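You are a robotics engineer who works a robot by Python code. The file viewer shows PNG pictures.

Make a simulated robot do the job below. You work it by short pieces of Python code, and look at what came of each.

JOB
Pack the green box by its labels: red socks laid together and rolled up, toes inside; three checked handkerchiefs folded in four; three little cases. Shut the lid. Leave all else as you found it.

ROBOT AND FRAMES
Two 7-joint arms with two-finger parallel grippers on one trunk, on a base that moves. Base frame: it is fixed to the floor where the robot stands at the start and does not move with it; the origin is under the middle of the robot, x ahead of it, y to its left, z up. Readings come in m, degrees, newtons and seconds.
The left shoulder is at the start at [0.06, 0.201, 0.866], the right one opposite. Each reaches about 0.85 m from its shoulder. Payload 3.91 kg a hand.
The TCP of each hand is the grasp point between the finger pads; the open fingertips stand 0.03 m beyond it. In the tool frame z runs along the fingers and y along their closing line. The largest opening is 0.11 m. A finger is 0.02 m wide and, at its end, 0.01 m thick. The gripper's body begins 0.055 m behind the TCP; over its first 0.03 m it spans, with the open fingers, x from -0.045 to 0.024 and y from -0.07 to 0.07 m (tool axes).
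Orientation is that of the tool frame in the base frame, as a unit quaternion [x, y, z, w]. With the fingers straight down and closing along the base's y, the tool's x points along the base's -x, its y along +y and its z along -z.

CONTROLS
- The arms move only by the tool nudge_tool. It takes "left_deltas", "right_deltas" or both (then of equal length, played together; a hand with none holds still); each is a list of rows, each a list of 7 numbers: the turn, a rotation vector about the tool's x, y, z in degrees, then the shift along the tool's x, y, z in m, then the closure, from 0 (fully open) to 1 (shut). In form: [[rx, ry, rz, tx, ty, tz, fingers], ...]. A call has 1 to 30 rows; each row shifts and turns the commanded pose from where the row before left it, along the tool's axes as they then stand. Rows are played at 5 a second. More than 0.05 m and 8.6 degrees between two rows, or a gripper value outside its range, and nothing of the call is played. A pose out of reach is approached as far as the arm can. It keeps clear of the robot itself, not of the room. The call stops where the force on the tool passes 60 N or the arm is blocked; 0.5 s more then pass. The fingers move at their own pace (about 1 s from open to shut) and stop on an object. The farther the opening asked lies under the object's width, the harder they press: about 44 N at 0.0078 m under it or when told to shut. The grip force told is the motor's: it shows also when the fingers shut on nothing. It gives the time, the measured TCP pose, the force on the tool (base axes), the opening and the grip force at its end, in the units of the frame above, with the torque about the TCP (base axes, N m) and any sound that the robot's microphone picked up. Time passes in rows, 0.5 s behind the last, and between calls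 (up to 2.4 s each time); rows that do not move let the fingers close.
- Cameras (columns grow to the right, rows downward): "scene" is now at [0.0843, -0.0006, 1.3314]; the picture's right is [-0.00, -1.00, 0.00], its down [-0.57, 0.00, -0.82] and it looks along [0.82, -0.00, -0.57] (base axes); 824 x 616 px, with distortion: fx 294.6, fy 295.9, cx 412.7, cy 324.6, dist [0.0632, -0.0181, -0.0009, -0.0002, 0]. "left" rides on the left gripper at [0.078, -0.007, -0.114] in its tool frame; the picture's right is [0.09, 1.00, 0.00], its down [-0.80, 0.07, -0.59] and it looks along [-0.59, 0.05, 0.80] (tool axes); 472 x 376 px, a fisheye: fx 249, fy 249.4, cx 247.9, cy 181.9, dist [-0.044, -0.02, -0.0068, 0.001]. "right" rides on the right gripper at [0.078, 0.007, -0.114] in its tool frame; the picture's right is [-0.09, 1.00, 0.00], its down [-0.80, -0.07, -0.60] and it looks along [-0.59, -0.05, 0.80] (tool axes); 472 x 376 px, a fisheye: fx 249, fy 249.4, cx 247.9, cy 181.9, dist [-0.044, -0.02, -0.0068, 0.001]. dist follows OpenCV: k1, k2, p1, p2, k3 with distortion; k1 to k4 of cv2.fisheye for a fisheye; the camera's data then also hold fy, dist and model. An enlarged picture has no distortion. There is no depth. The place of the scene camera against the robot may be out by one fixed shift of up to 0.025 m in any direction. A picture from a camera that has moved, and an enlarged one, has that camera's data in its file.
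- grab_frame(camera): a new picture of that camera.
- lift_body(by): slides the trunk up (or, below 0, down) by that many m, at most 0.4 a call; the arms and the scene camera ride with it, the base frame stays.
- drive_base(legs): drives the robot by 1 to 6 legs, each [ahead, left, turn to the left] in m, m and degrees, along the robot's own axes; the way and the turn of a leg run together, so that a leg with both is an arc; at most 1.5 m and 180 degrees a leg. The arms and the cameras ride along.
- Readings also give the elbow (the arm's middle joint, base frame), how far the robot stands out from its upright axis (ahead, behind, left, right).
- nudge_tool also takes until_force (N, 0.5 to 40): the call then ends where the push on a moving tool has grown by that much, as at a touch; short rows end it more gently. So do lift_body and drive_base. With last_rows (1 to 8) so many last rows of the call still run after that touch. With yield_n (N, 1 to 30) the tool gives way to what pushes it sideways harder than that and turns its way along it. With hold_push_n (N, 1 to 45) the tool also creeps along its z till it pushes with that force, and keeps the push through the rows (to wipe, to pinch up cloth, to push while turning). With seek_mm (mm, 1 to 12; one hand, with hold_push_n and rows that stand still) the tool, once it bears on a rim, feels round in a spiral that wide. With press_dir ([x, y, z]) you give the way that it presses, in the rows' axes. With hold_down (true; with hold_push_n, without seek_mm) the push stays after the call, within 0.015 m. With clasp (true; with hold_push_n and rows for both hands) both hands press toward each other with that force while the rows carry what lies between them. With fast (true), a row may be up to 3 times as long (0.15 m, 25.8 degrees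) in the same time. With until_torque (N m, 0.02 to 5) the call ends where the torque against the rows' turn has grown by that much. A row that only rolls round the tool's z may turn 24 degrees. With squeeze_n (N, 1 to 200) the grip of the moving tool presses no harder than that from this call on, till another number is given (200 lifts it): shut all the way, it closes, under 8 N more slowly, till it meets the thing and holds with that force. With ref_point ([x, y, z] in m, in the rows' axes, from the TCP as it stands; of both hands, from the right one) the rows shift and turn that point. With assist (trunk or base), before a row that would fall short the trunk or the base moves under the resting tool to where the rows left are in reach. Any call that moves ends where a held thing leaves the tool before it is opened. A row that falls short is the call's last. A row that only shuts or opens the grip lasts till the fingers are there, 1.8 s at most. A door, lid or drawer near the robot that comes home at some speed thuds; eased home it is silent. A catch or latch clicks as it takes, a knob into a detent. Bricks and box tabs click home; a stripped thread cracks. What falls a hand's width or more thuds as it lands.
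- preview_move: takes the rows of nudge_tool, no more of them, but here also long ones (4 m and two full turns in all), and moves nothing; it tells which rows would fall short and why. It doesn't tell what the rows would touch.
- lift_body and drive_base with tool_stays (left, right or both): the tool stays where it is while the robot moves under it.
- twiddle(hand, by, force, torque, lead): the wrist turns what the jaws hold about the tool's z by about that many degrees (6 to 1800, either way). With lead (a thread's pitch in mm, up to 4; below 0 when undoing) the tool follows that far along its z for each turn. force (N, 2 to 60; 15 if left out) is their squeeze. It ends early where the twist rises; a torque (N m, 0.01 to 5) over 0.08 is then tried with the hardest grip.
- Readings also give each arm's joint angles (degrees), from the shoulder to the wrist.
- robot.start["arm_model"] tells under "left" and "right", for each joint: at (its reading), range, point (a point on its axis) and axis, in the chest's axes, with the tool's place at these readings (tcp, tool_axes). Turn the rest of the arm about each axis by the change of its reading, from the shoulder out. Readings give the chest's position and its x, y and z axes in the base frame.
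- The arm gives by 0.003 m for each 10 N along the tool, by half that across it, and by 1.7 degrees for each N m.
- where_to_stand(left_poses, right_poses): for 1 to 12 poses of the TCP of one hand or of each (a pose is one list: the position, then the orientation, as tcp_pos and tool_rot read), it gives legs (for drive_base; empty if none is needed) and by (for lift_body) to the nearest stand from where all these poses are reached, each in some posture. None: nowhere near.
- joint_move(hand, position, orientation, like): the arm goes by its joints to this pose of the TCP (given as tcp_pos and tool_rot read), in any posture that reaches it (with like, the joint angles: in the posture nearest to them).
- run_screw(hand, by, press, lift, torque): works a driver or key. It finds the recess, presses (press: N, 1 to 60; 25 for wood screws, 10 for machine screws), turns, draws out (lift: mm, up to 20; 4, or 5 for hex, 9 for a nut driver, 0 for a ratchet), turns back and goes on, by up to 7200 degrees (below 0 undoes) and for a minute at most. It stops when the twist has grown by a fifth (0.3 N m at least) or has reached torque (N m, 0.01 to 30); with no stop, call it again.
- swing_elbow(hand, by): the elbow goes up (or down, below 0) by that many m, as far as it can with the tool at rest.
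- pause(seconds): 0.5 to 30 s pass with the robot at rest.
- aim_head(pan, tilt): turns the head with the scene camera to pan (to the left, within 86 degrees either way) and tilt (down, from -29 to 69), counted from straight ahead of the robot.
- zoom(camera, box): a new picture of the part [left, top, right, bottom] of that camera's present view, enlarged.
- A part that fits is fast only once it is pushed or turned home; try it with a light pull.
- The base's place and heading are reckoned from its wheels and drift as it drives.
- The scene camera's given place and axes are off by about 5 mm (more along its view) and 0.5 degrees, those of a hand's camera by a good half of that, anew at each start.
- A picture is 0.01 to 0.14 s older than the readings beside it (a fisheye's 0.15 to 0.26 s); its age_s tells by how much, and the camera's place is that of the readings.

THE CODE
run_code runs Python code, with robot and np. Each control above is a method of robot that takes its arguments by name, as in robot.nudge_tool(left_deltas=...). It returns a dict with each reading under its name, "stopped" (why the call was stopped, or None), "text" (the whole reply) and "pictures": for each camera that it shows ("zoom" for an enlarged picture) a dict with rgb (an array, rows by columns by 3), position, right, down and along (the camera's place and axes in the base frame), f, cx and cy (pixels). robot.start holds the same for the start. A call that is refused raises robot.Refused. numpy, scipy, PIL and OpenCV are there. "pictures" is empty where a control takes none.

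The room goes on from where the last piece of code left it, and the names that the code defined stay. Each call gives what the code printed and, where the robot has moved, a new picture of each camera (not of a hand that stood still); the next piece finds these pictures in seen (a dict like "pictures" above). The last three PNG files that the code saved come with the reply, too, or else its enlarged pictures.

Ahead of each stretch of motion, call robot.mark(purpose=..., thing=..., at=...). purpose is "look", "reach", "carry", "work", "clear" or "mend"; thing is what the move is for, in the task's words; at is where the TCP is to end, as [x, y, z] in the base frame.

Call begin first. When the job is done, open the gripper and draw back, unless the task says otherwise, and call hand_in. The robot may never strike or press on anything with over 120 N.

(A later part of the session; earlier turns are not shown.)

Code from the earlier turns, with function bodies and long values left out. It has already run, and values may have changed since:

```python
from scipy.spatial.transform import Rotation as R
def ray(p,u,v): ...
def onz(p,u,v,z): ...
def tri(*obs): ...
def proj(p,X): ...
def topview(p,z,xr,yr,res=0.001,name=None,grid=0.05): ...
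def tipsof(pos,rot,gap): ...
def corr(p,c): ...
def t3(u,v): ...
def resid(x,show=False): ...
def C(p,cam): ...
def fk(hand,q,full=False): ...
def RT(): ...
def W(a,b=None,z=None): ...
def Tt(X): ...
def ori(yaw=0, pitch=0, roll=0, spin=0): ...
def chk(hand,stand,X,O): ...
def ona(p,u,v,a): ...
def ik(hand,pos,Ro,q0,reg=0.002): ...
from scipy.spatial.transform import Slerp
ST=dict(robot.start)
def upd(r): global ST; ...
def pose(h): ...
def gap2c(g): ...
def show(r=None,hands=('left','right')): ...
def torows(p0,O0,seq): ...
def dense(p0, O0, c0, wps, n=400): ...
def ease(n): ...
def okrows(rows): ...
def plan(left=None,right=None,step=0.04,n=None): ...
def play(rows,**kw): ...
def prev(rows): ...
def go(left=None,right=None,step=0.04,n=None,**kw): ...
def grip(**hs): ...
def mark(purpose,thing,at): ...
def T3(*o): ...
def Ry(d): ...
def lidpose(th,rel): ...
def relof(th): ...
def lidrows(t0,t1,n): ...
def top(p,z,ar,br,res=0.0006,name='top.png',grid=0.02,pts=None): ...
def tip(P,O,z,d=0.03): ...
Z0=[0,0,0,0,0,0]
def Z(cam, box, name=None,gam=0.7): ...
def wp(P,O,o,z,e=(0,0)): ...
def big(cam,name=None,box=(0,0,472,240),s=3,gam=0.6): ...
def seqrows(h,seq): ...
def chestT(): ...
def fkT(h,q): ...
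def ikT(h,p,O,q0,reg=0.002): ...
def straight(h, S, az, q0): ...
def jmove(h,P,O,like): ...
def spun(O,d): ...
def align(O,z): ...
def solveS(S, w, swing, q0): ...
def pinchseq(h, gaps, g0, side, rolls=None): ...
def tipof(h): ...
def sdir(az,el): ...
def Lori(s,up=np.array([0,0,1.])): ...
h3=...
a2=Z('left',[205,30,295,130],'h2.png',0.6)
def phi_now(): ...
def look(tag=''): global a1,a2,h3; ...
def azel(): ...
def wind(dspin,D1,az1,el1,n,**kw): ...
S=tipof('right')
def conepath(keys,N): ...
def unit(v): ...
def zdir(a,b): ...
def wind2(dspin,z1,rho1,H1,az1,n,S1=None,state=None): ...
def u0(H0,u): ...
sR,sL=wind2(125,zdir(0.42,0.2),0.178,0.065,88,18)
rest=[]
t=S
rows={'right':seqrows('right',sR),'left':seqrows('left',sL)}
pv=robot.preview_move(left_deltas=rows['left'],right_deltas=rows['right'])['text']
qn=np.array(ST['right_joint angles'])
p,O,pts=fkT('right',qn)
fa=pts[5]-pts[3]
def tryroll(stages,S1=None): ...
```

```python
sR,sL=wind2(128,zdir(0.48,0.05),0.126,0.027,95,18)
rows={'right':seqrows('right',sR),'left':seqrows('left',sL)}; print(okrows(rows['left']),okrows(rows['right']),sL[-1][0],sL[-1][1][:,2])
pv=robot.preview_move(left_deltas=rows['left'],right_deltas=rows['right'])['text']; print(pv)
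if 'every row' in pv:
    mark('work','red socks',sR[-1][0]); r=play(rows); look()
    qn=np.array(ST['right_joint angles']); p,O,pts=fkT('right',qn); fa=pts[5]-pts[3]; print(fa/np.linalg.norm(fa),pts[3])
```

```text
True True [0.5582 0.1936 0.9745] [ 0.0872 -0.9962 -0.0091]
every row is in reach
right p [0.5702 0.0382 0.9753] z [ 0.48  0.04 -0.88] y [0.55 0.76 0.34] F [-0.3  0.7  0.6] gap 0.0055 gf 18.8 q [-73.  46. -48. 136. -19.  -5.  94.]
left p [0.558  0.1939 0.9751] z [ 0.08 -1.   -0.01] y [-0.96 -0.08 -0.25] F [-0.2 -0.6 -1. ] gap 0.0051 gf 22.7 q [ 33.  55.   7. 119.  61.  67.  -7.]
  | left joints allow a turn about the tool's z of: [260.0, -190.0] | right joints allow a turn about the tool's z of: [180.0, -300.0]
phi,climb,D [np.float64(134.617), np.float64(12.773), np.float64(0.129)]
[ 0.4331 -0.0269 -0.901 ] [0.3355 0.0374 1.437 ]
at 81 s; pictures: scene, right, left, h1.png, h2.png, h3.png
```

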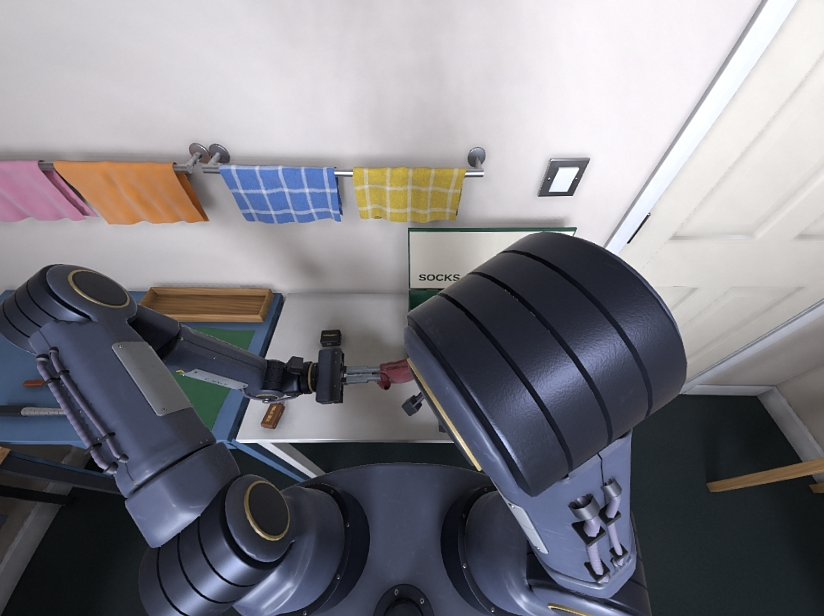

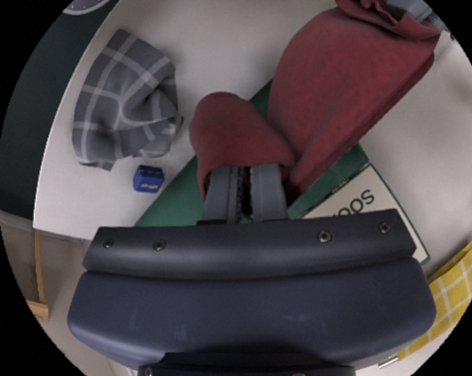

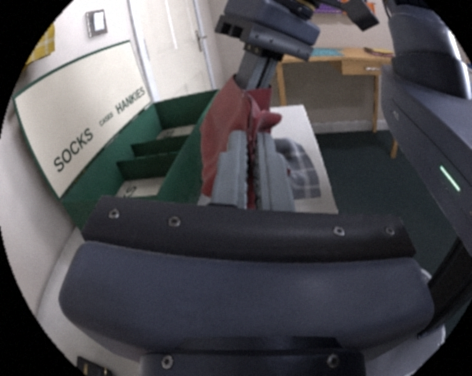

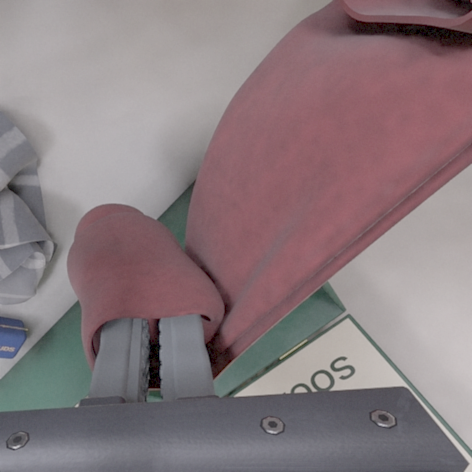

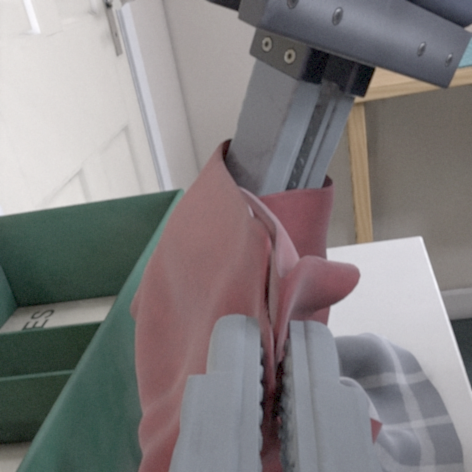

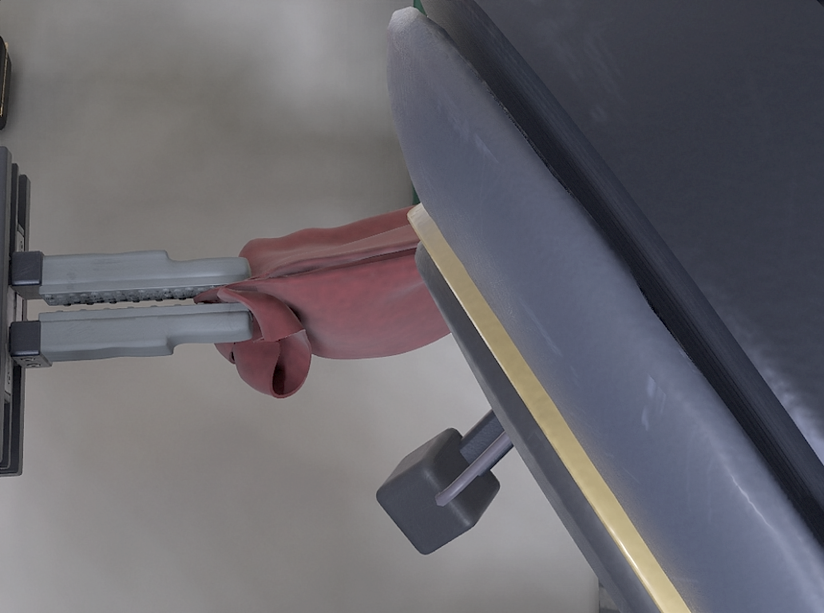

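```python
sR,sL=wind2(130,zdir(0.44,-0.16),0.074,0.024,97,18)
p,O=sR[-1][0],sR[-1][1]; t=p+0.03*O[:,2]; rest=[]; z0=O[:,2]
for i in range(1,8):
    z=unit(z0+(zdir(0.22,-0.1)-z0)*i/7); O=spun(align(O,z),115/7); rest.append((t-0.03*z,O,1))
print(robot.preview_move(right_deltas=seqrows('right',sR+rest))['text'])
rows={'right':seqrows('right',sR),'left':seqrows('left',sL)}; print(okrows(rows['left']),okrows(rows['right']),sL[-1][0],sL[-1][1][:,2])
pv=robot.preview_move(left_deltas=rows['left'],right_deltas=rows['right'])['text']; print(pv)
q,e=ikT('left',sL[-1][0],sL[-1][1],ST['left_joint angles']); print(np.round(q),fkT('left',q)[2][[3,5]])
```

```text
every row is in reach
True True [0.5622 0.1435 0.9448] [ 0.1006 -0.9578  0.2693]
every row is in reach
[ 35.  75.  12. 110.  64.  73. -14.] [[0.5302 0.5096 1.1511]
 [0.5416 0.3399 0.8896]]
at 81 s; pictures: scene
```

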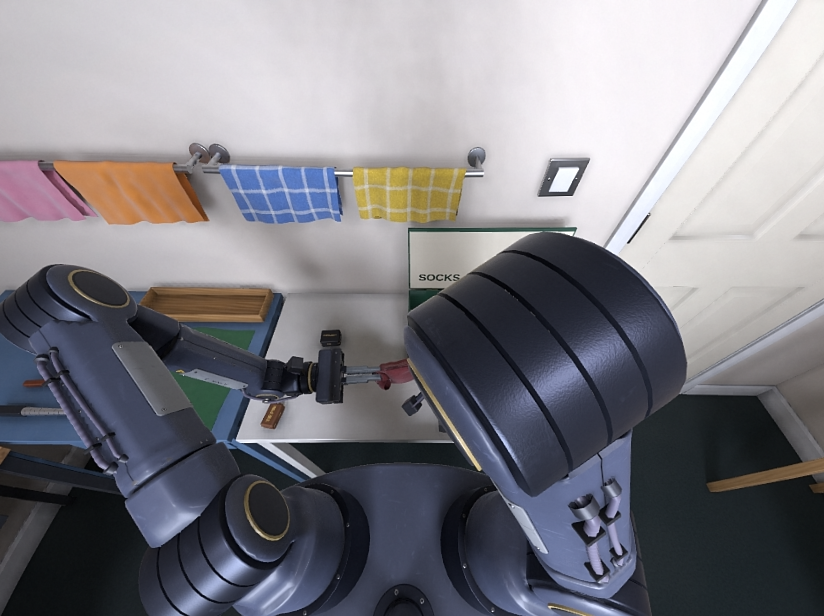

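```python
sR,sL=wind2(130,zdir(0.52,-0.08),0.074,0.024,95,18,S1=[0.60,0.06,1.0])
p,O=sR[-1][0],sR[-1][1]; t=p+0.03*O[:,2]; rest=[]; z0=O[:,2]
for i in range(1,8):
    z=unit(z0+(zdir(0.30,0.0)-z0)*i/7); O=spun(align(O,z),115/7); rest.append((t-0.03*z,O,1))
pv0=robot.preview_move(right_deltas=seqrows('right',sR+rest))['text']; print(pv0)
rows={'right':seqrows('right',sR),'left':seqrows('left',sL)}; print(okrows(rows['left']),okrows(rows['right']),sL[-1][0],sL[-1][1][:,2])
pv=robot.preview_move(left_deltas=rows['left'],right_deltas=rows['right'])['text']; print(pv)
q,e=ikT('left',sL[-1][0],sL[-1][1],ST['left_joint angles']); print(np.round(q),fkT('left',q)[2][[3,5]])
if 'every row' in pv and 'every row' in pv0:
    mark('work','red socks',sR[-1][0]); r=play(rows); look()
    qn=np.array(ST['right_joint angles']); p,O,pts=fkT('right',qn); fa=pts[5]-pts[3]; print(fa/np.linalg.norm(fa),pts[3])
```

```text
every row is in reach
True True [0.5792 0.1643 1.0043] [ 0.0651 -0.9816  0.1798]
every row is in reach
[ 32.  60.  13. 115.  65.  72.  -7.] [[0.5103 0.5091 1.2387]
 [0.5658 0.3655 0.9674]]
right p [0.5844 0.0616 1.0256] z [ 0.52 -0.07 -0.85] y [ 0.11 -0.98  0.15] F [-0.9  1.9  0.1] gap 0.0051 gf 20.5 q [-63.  33. -25. 129. 113. -28.  91.]
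left p [0.5792 0.164  1.004 ] z [ 0.07 -0.98  0.18] y [-0.96 -0.12 -0.26] F [ 0.3 -1.3 -0.5] gap 0.0051 gf 23.2 q [ 32.  60.  13. 115.  65.  72.  -7.]
  | left joints allow a turn about the tool's z of: [250.0, -180.0] | right joints allow a turn about the tool's z of: [120.0, -270.0]
phi,climb,D [np.float64(268.924), np.float64(17.179), np.float64(0.078)]
[ 0.4066  0.3896 -0.8263] [ 0.3493 -0.0448  1.4586]
at 87 s; pictures: scene, right, left, h1.png, h2.png, h3.png
```

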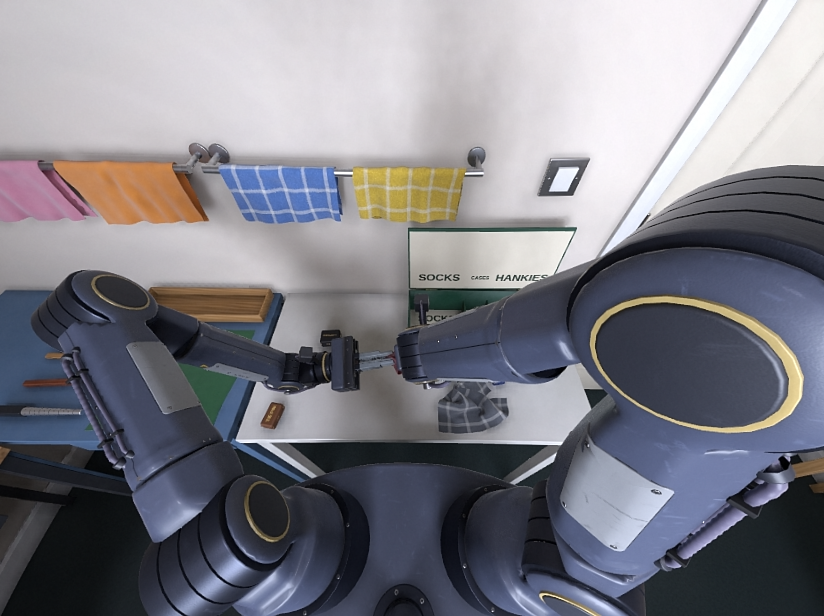

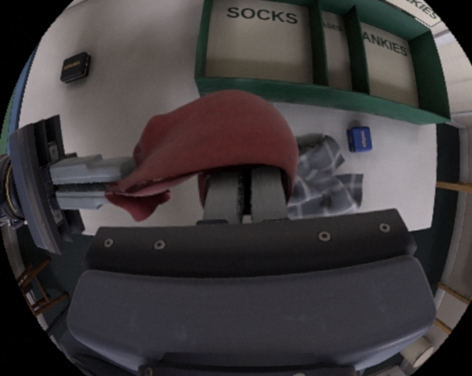

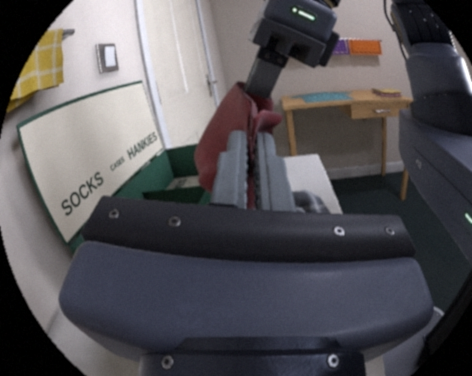

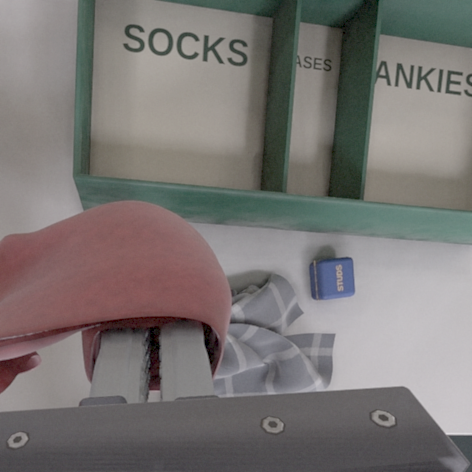

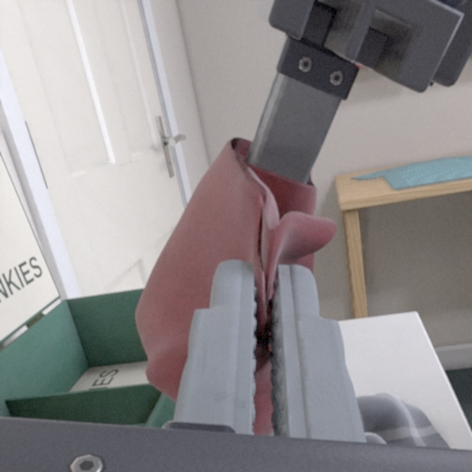

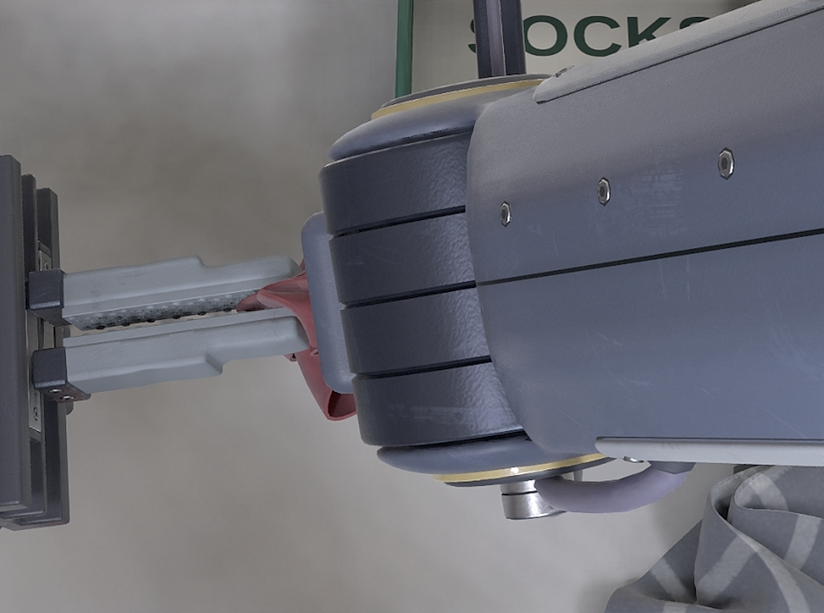

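```python
sR,sL=wind2(76,zdir(0.36,0.0),0.038,0.022,97,11)
p,O=sR[-1][0],sR[-1][1]; t=p+0.03*O[:,2]; rest=[]; z0=O[:,2]
for i in range(1,4):
    z=unit(z0+(zdir(0.27,0.05)-z0)*i/3); O=spun(align(O,z),45/3); rest.append((t-0.03*z,O,1))
pv0=robot.preview_move(right_deltas=seqrows('right',sR+rest))['text']; print(pv0)
rows={'right':seqrows('right',sR),'left':seqrows('left',sL)}; print(okrows(rows['left']),okrows(rows['right']),sL[-1][0],sL[-1][1][:,2])
pv=robot.preview_move(left_deltas=rows['left'],right_deltas=rows['right'])['text']; print(pv)
if 'every row' in pv and okrows(rows['right']):
    mark('work','red socks',sR[-1][0]); r=play(rows); look()
```

```text
every row is in reach
True True [0.5852 0.1266 1.0137] [ 0.0737 -0.983   0.1683]
every row is in reach
right p [0.5886 0.0595 1.028 ] z [ 0.36  0.   -0.93] y [-0.86 -0.39 -0.33] F [-2.5  1.6 -0.8] gap 0.0047 gf 20.4 q [-58.  30. -27. 124. 144. -26. 131.]
left p [0.5859 0.1262 1.0143] z [ 0.07 -0.98  0.17] y [-0.98 -0.1  -0.19] F [ 2.2 -1.4 -0.3] gap 0.0051 gf 22.8 q [ 28.  61.  16. 116.  71.  67.  -4.]
  | left joints allow a turn about the tool's z of: [260.0, -180.0] | right joints allow a turn about the tool's z of: [60.0, -330.0]
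phi,climb,D [np.float64(342.384), np.float64(30.587), np.float64(0.043)]
at 90 s; pictures: scene, right, left, h1.png, h2.png, h3.png
```

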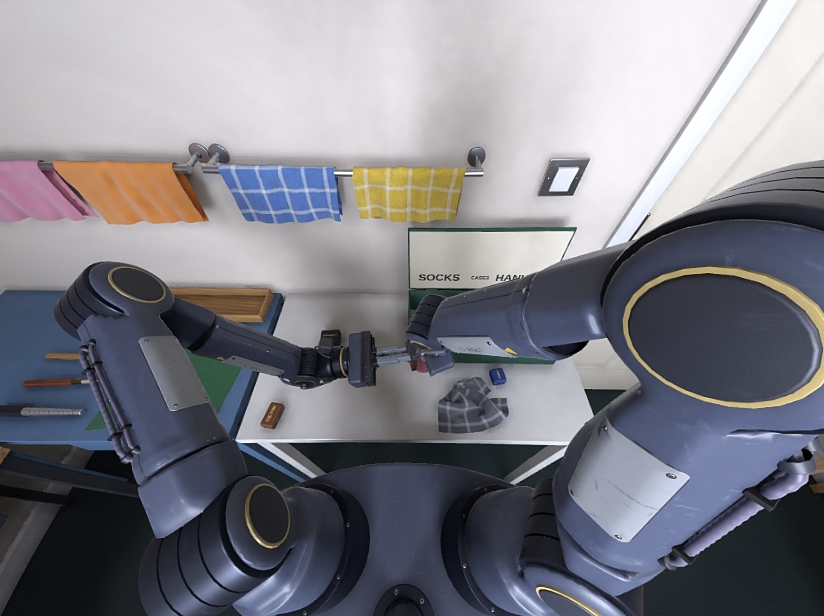

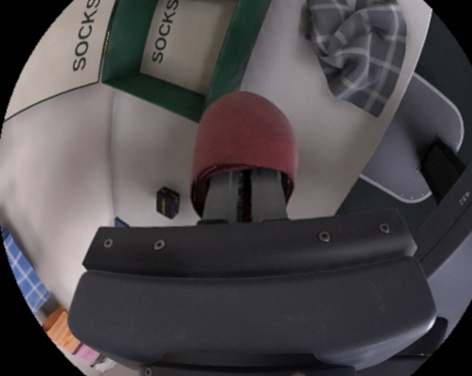

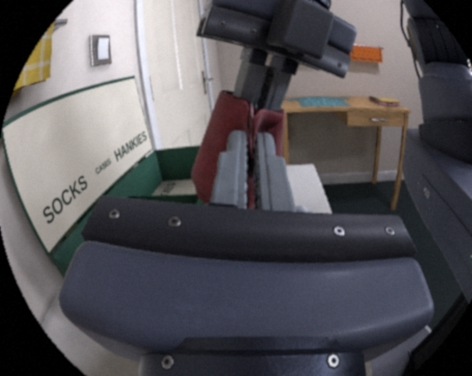

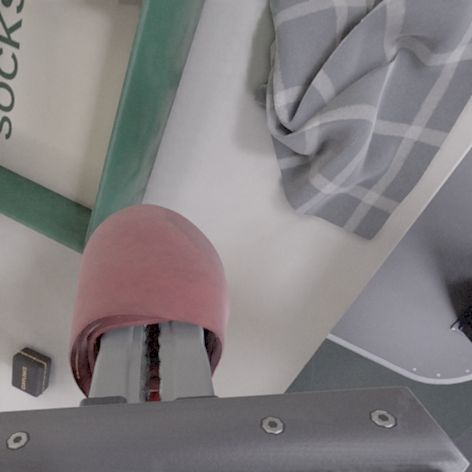

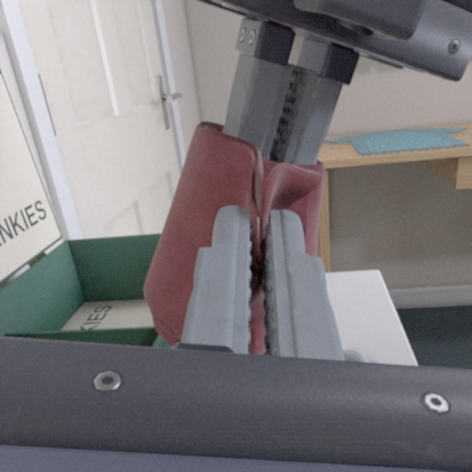

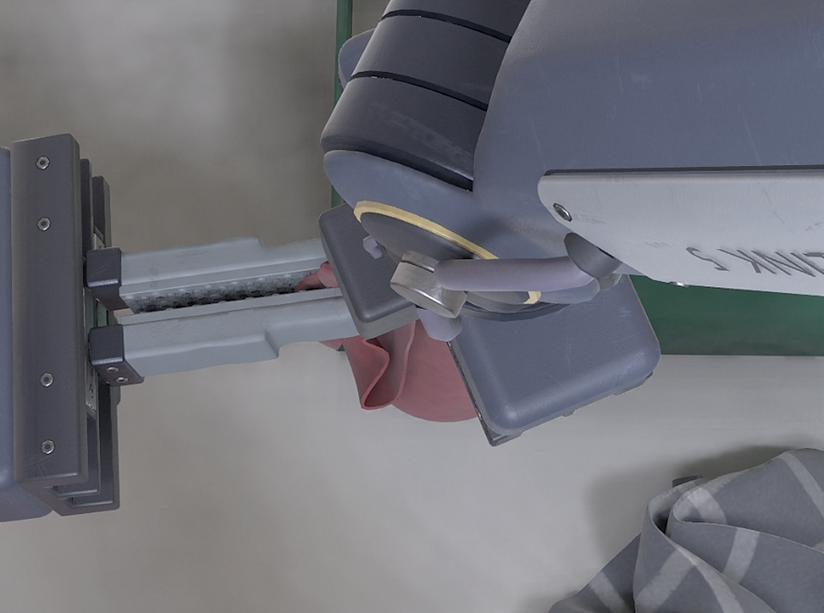

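```python
p,O=pose('right'); t=tipof('right'); z0=O[:,2]; sR=[(p,O,1)]*2
for i in range(1,7):
    z=unit(z0+(zdir(0.27,0.05)-z0)*i/6); O=spun(align(O,z),45/6); sR.append((t-0.03*z,O,1))
pl,Ol=pose('left'); cs=[0.75,0.55,0.35,0.15,0.1,0.1,0.1,0.1]
sL=[(pl-Ol[:,2]*d,Ol,c) for d,c in zip([0,0,0.003,0.007,0.01,0.012,0.012,0.012],cs)]
rows={'right':seqrows('right',sR),'left':seqrows('left',sL)}
mark('work','red socks',sR[-1][0]); r=play(rows); look()
```

```text
right p [0.5925 0.0579 1.0296] z [ 0.27  0.05 -0.96] y [-0.9   0.37 -0.23] F [0.2 0.3 0.4] gap 0.0051 gf 20.3 q [-55.  30. -28. 121. 160. -28. 157.]
left p [0.5846 0.1389 1.0122] z [ 0.07 -0.98  0.17] y [-0.98 -0.1  -0.19] F [-0.4 -0.5 -0.9] gap 0.0994 gf 0.1 q [ 29.  60.  15. 116.  69.  69.  -3.]
  | left joints allow a turn about the tool's z of: [260.0, -180.0] | right joints allow a turn about the tool's z of: [10.0, -360.0]
phi,climb,D [np.float64(31.579), np.float64(18.525), np.float64(0.055)]
at 93 s; pictures: scene, right, left, h1.png, h2.png, h3.png
```

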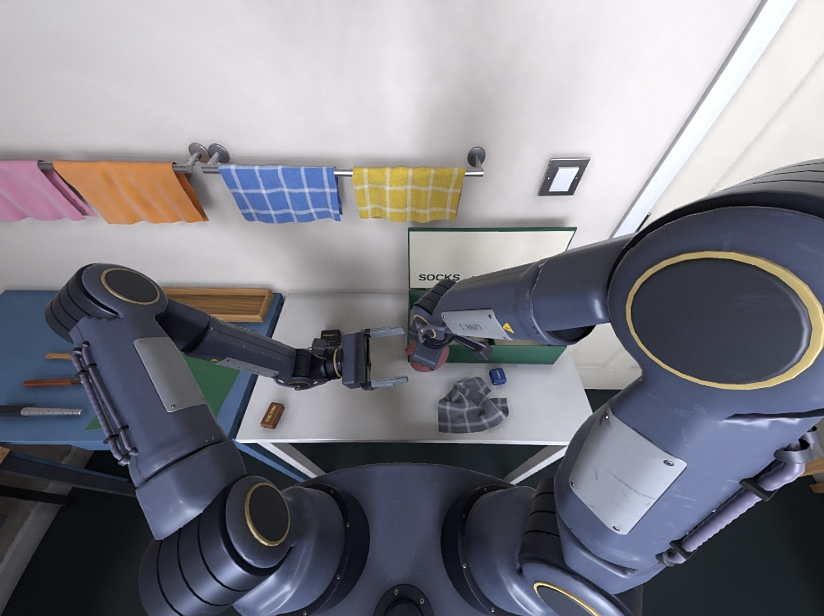

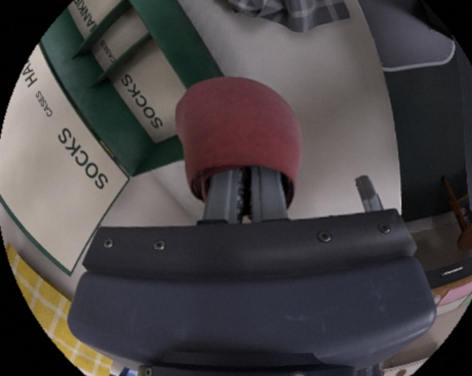

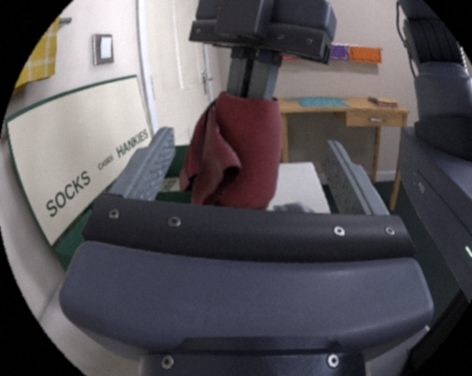

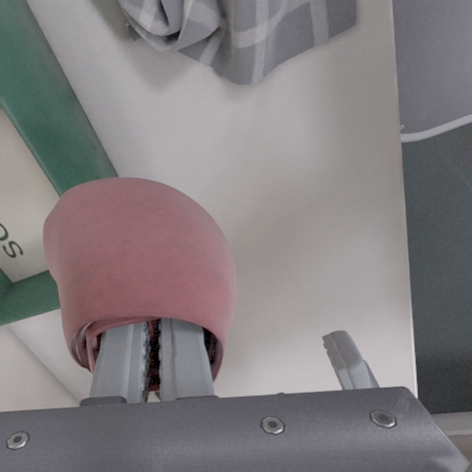

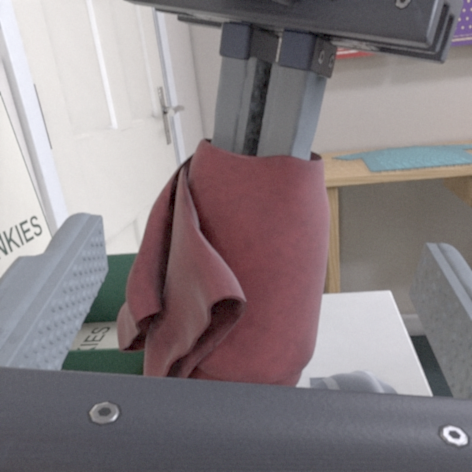

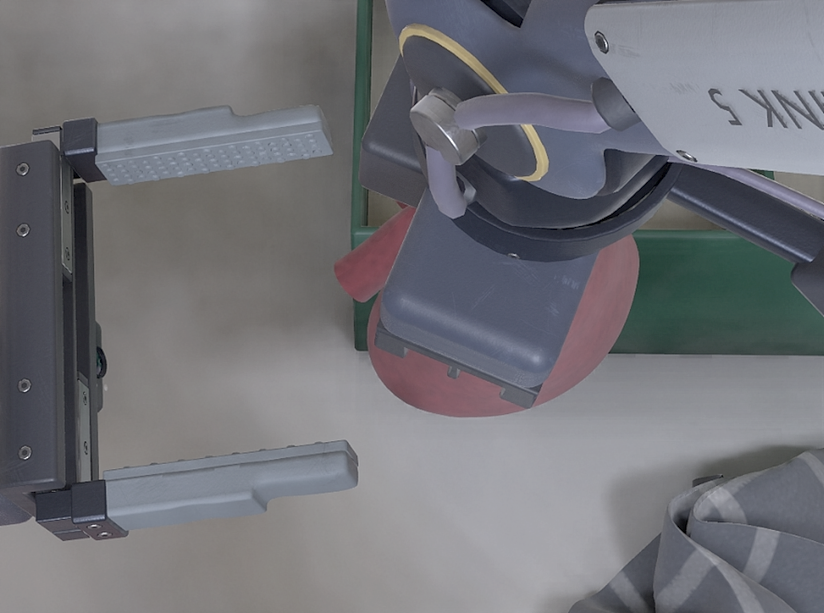

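```python
pl,Ol=pose('left'); t=tipof('right'); zr=pose('right')[1][:,2]
def onplane(p,u,v,X,n):
    o,d=ray(p,u,v); o=Tt(o); d=d@RT(); return o+d*((X-o)@n)/(d@n)
for nme,uv,dz in [('top near',(322,157),0),('top far',(200,142),0),('near mid',(325,280),0),('near low',(300,383),0),('far low',(118,345),0),('far mid',(150,215),0),('flap',(245,303),-0.035),('flap2',(150,375),-0.03)]:
    X=onplane(a2,*uv,t+dz*Ol[:,2],Ol[:,2]); print(nme,Ol.T@(X-t))
print(Ol.T@zr, Ol.T@(pl-t))
for uv in [(368,350),(440,415),(540,400),(638,260),(335,265),(358,302)]:
    X=onplane(h3,*uv,t+0.025*zr,zr); print(uv,Ol.T@(X-t))
```

```text
top near [ 0.0467  0.0261 -0.    ]
top far [ 0.0482 -0.0197 -0.    ]
near mid [-0.0061  0.0361  0.    ]
near low [-0.0677  0.0334 -0.    ]
far low [-0.0509 -0.0575  0.    ]
far mid [ 0.0177 -0.0393  0.    ]
flap [ 0.0018  0.0011 -0.035 ]
flap2 [-0.0416 -0.0365 -0.03  ]
[-0.9777 -0.0866 -0.1915] [ 0.0265  0.0055 -0.0774]
(368, 350) [-0.0176  0.0102 -0.0455]
(440, 415) [-0.0237  0.0334 -0.0245]
(540, 400) [-0.0299  0.0309  0.0082]
(638, 260) [-0.0334 -0.0139  0.0465]
(335, 265) [-0.0134 -0.0194 -0.0535]
(358, 302) [-0.0158 -0.0062 -0.0472]
at 93 s; pictures: none, as the robot has not moved
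```

```python
Pc=t+Ol@np.array([-0.022,-0.006,0.002])
mark('reach','rolled socks',Pc)
go(left=[(t+Ol@np.array([-0.008,-0.004,-0.06]),Ol,0),(Pc,Ol,0)],step=0.02)
grip(left=1,squeeze_n=7)
r=upd(robot.pause(seconds=0.5)); show(r); look()
```

```text
left p [0.6105 0.0553 0.9804] z [ 0.07 -0.98  0.17] y [-0.98 -0.1  -0.19] F [-0.1 -0.2 -0.8] gap 0.11 gf 0.1 q [ 21.  73.  20. 108.  77.  61.  -7.]
  | left joints allow a turn about the tool's z of: [250.0, -180.0]
left p [0.6101 0.0544 0.98  ] z [ 0.07 -0.98  0.17] y [-0.98 -0.1  -0.19] F [-4.4 -0.2 -0.7] gap 0.0355 gf 3.9 q [ 21.  73.  20. 108.  76.  61.  -7.]
  | left joints allow a turn about the tool's z of: [250.0, -180.0]
left p [0.6098 0.0549 0.9798] z [ 0.06 -0.98  0.17] y [-0.98 -0.1  -0.19] F [-4.4 -0.9 -0.7] gap 0.0339 gf 4.9 q [ 21.  73.  20. 108.  76.  61.  -7.]
right p [0.5934 0.0582 1.0304] z [ 0.28  0.05 -0.96] y [-0.9   0.37 -0.24] F [4.3 0.9 2.2] gap 0.0047 gf 20.6 q [-56.  30. -28. 121. 160. -28. 157.]
phi,climb,D [np.float64(209.523), np.float64(-25.581), np.float64(0.039)]
at 102 s; pictures: scene, left, h1.png, h2.png, h3.png
```

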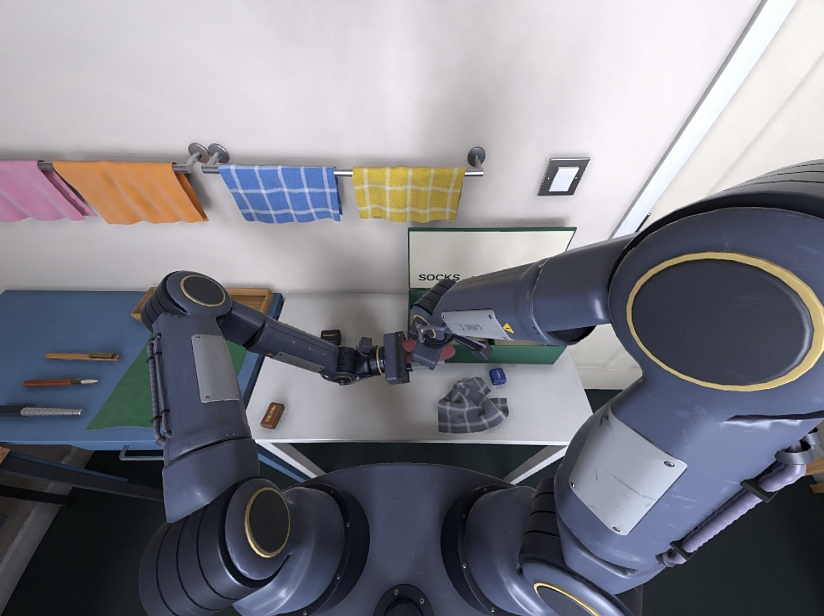

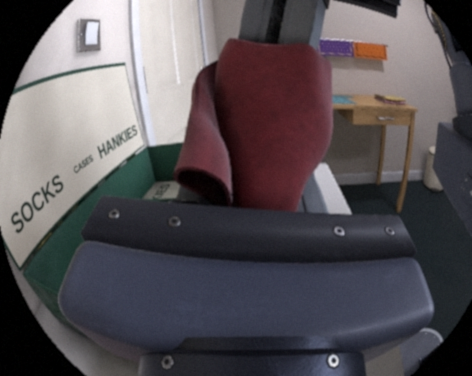

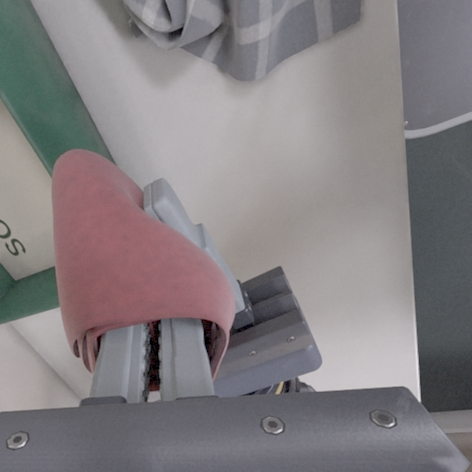

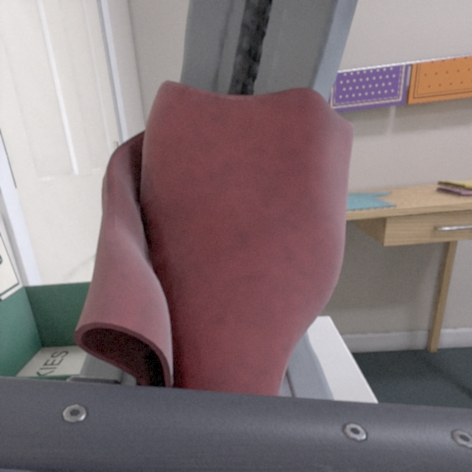

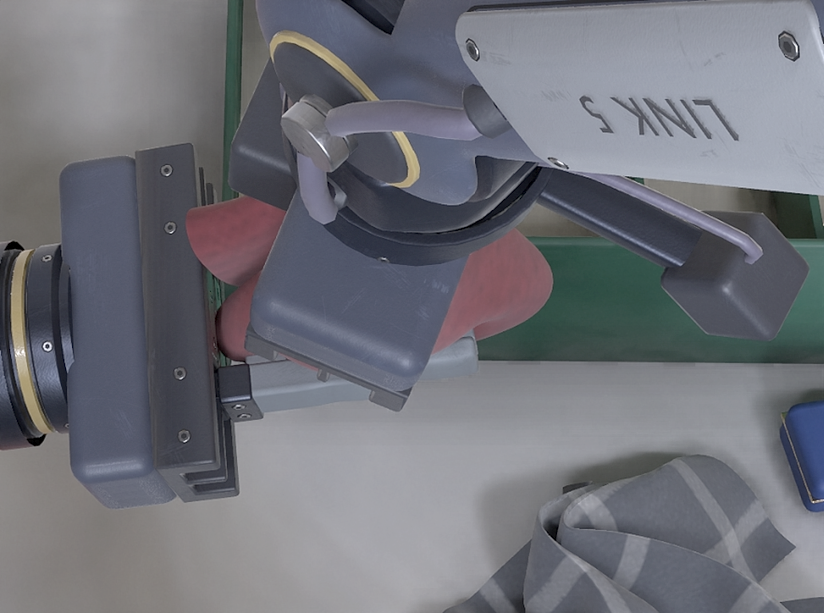

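```python
mark('clear','rolled socks',pose('right')[0]-zr*0.07)
r=play({'left':[[0,0,0,-0.002,0.003,0,1],[0,0,0,0,0.003,0,1],Z0+[1],Z0+[1]]},squeeze_n=8)
r=play({'right':[Z0+[gap2c(0.0125)]]})
show()
r=play({'right':[[0,0,0,0,0,-d,gap2c(0.0125)] for d in (0.003,0.005,0.006,0.006,0.006)]}); show(hands=('left',)); look()
```

```text
left p [0.6052 0.0538 0.9773] z [ 0.07 -0.98  0.17] y [-0.98 -0.1  -0.19] F [ 1.1 -0.  -0.6] gap 0.0304 gf 5.0 q [ 22.  73.  20. 108.  77.  61.  -8.]
  | left joints allow a turn about the tool's z of: [250.0, -180.0]
right p [0.5917 0.0581 1.0296] z [ 0.27  0.04 -0.96] y [-0.9   0.37 -0.23] F [-1.2  0.   1.4] gap 0.0105 gf 0.1 q [-56.  30. -28. 121. 160. -29. 157.]
  | right joints allow a turn about the tool's z of: [10.0, -360.0]
left p [0.6049 0.0538 0.9771] z [ 0.06 -0.98  0.17] y [-0.98 -0.1  -0.19] F [ 0.6  0.1 -0.7] gap 0.0304 gf 5.9 q [ 22.  73.  20. 108.  76.  61.  -8.]
right p [0.5917 0.0581 1.0296] z [ 0.27  0.04 -0.96] y [-0.9   0.37 -0.23] F [-1.2  0.   1.4] gap 0.0105 gf 0.1 q [-56.  30. -28. 121. 160. -29. 157.]
right p [0.5852 0.0569 1.0543] z [ 0.27  0.05 -0.96] y [-0.9   0.37 -0.23] F [ 0.2  0.2 -0.5] gap 0.0117 gf 0.1 q [-58.  26. -28. 120. 160. -34. 158.]
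  | right joints allow a turn about the tool's z of: [10.0, -360.0]
left p [0.6054 0.0543 0.977 ] z [ 0.07 -0.98  0.17] y [-0.98 -0.1  -0.18] F [-0.7 -0.3 -0.9] gap 0.0222 gf 0.7 q [ 22.  73.  20. 108.  76.  61.  -8.]
phi,climb,D [np.float64(205.323), np.float64(-51.002), np.float64(0.056)]
at 106 s; pictures: scene, right, left, h1.png, h2.png, h3.png
```

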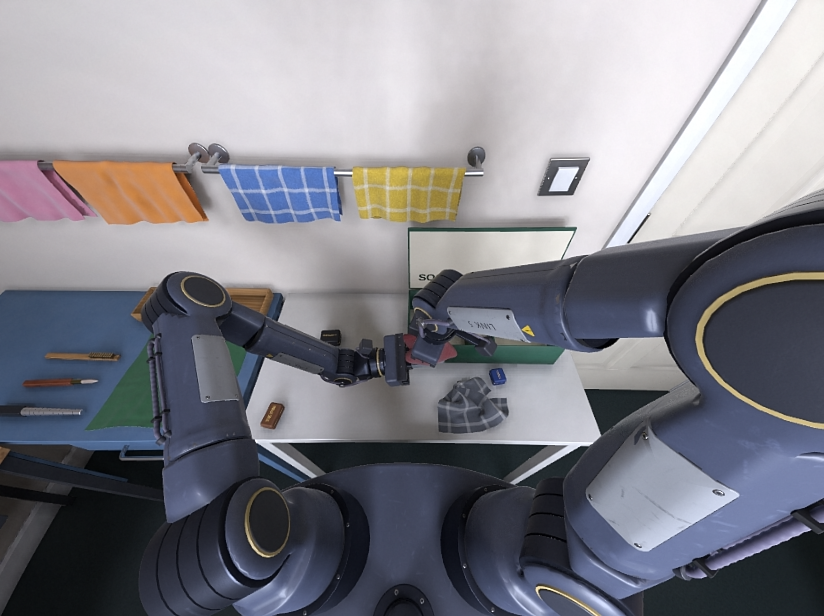

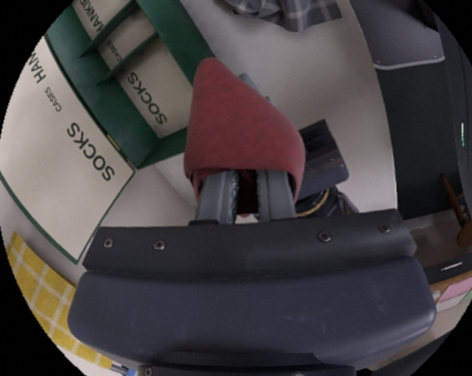

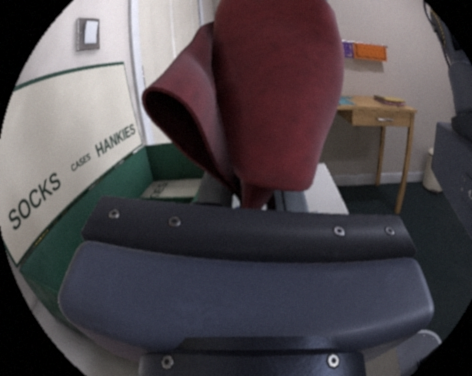

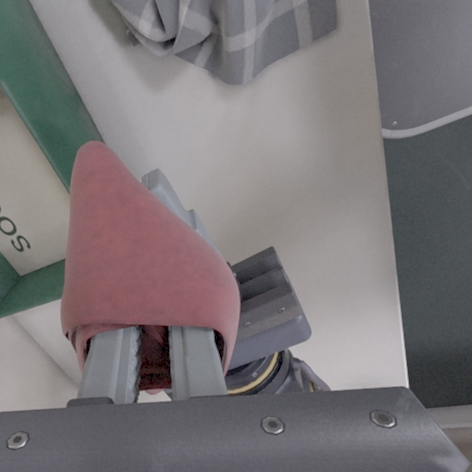

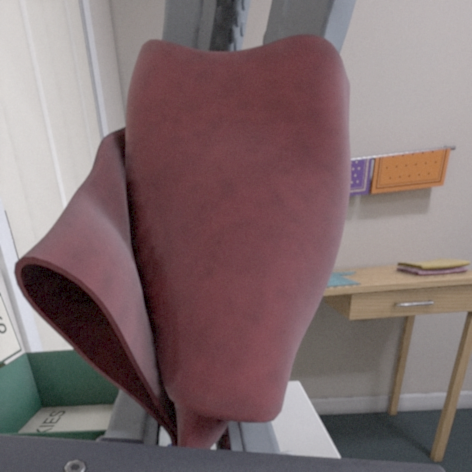

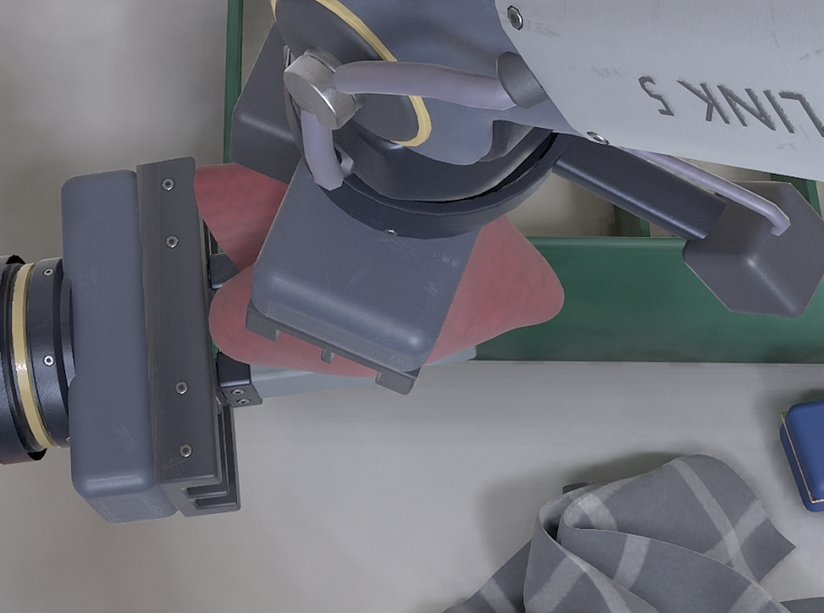

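```python
mark('mend','rolled socks',pose('right')[0]+zr*0.026)
c=gap2c(0.0125)
r=play({'left':[Z0+[0.1]]*9,'right':[Z0+[c]]*4+[[0,0,0,0,0,d,c] for d in (0.004,0.007,0.007,0.005,0.002)]},squeeze_n=25)
r=play({'right':[Z0+[gap2c(0.0085)]]})
look()
```

```text
left p [0.6053 0.0544 0.9772] z [ 0.07 -0.98  0.17] y [-0.98 -0.1  -0.18] F [-0.4  0.  -0.8] gap 0.0991 gf 0.2 q [ 22.  73.  20. 108.  76.  61.  -8.]
right p [0.5921 0.0579 1.0299] z [ 0.27  0.04 -0.96] y [-0.9   0.37 -0.23] F [0.1 0.4 0.1] gap 0.0125 gf 0.1 q [-55.  30. -28. 121. 160. -29. 158.]
  | left joints allow a turn about the tool's z of: [250.0, -180.0] | right joints allow a turn about the tool's z of: [10.0, -360.0]
right p [0.592  0.0576 1.0305] z [ 0.27  0.04 -0.96] y [-0.9   0.37 -0.24] F [0.2 0.2 0.2] gap 0.009 gf 1.1 q [-56.  30. -28. 121. 160. -29. 158.]
  | right joints allow a turn about the tool's z of: [10.0, -360.0]
phi,climb,D [np.float64(204.401), np.float64(-28.57), np.float64(0.04)]
at 115 s; pictures: scene, right, left, h1.png, h2.png, h3.png
```

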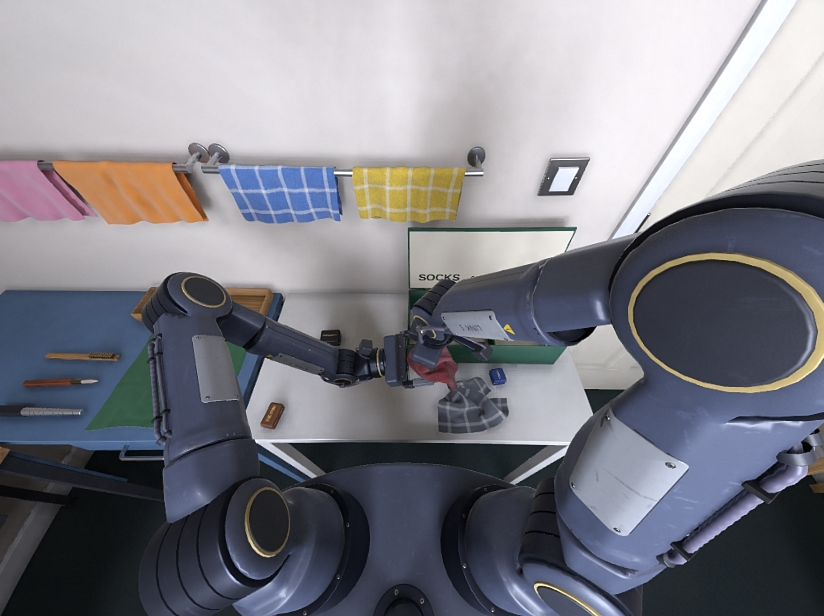

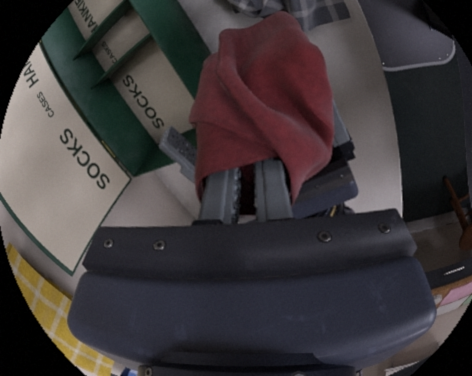

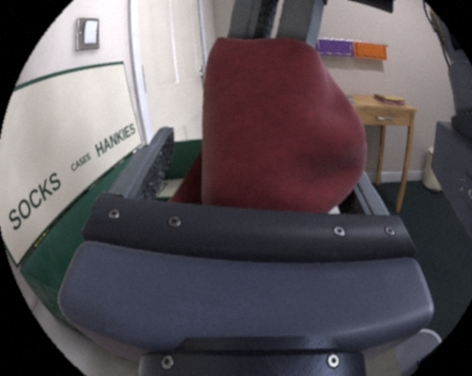

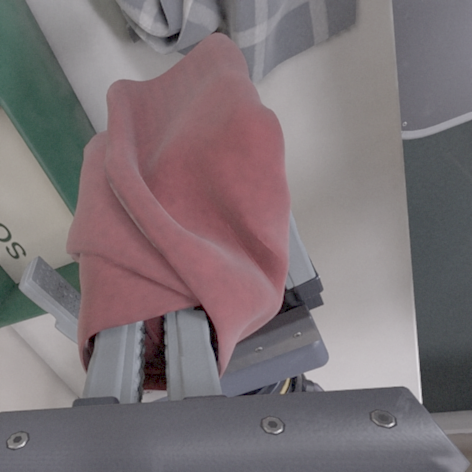

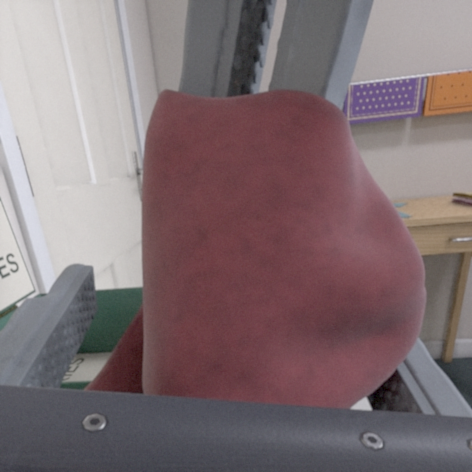

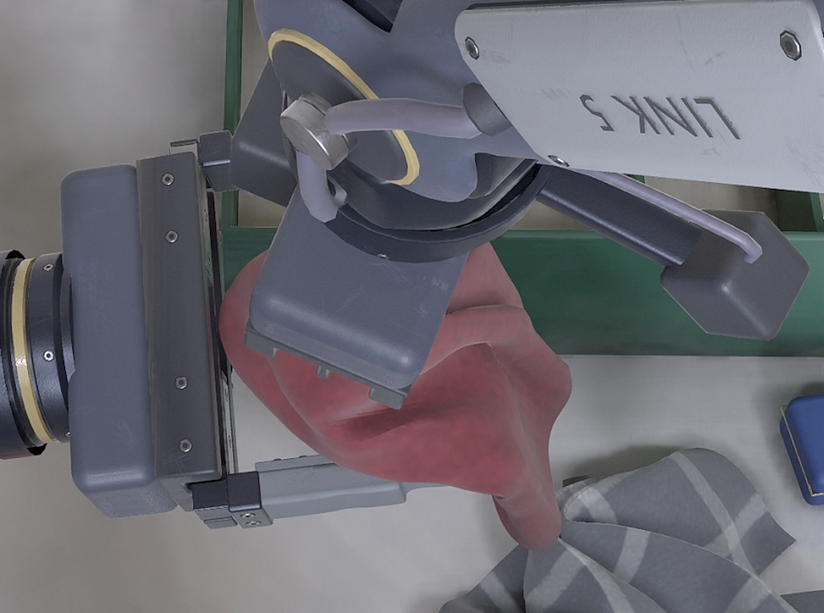

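```python
pR,OR0=pose('right'); tR=tipof('right'); pL,OL0=pose('left')
def levelseq(az,el,S1,dspin,n=18):
    z1=sdir(az,el); O1=spun(align(OR0,z1),dspin); sl=Slerp([0,1],R.from_matrix([OR0,O1])); out=[]
    for u in ease(n):
        O=sl(u).as_matrix(); out.append((tR+(np.array(S1)-tR)*u-0.03*O[:,2],O,1))
    return out
for az in (70,80,90):
  for ds in (0,-30,-60):
    sq=levelseq(az,3,[0.58,0.10,1.03],ds); q=ST['right_joint angles']
    for p,O,_ in sq[2::3]: q,e=ikT('right',p,O,q)
    print(az,ds,np.round(sq[-1][1][:,0],2),np.round(q),round(e,3),np.round(fkT('right',q)[2][3],2),robot.preview_move(right_deltas=seqrows('right',sq))['text'][:110])
```

```text
70 0 [ 0.22 -0.02 -0.98] [ 36.  55.  22. 133.  93.  56. 154.] 0.0 [ 0.5  -0.32  1.26] every row is in reach
70 -30 [ 0.65 -0.19 -0.74] [  0.  54. -15. 133. 102.  87. 128.] 0.0 [ 0.54 -0.17  1.32] every row is in reach
70 -60 [ 0.9  -0.31 -0.3 ] [-18.  60. -34. 133. 108. 104. 102.] 0.0 [ 0.55 -0.07  1.32] every row is in reach
80 0 [ 0.07  0.04 -1.  ] [ 73.  97.  71. 126. 146. -24.  94.] 0.0 [ 0.37 -0.39  0.99] every row is in reach
80 -30 [ 0.56 -0.05 -0.83] [ 26.  52.  12. 126.  81.  64. 147.] 0.0 [ 0.51 -0.28  1.29] every row is in reach
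80 -60 [ 0.89 -0.13 -0.44] [ -4.  54. -20. 126.  92.  89. 116.] 0.0 [ 0.54 -0.15  1.33] every row is in reach
90 0 [-0.09  0.05 -0.99] [ 67.  91.  70. 118. 163. -35.  90.] 0.0 [ 0.4  -0.39  1.02] every row is in reach
90 -30 [ 0.42  0.05 -0.91] [ 69.  98.  75. 118. 151. -38.  71.] 0.0 [ 0.39 -0.38  0.99] every row is in reach
90 -60 [ 0.82  0.03 -0.58] [ 15.  52.   2. 118.  74.  74. 136.] 0.0 [ 0.53 -0.23  1.31] every row is in reach
at 115 s; pictures: scene
```

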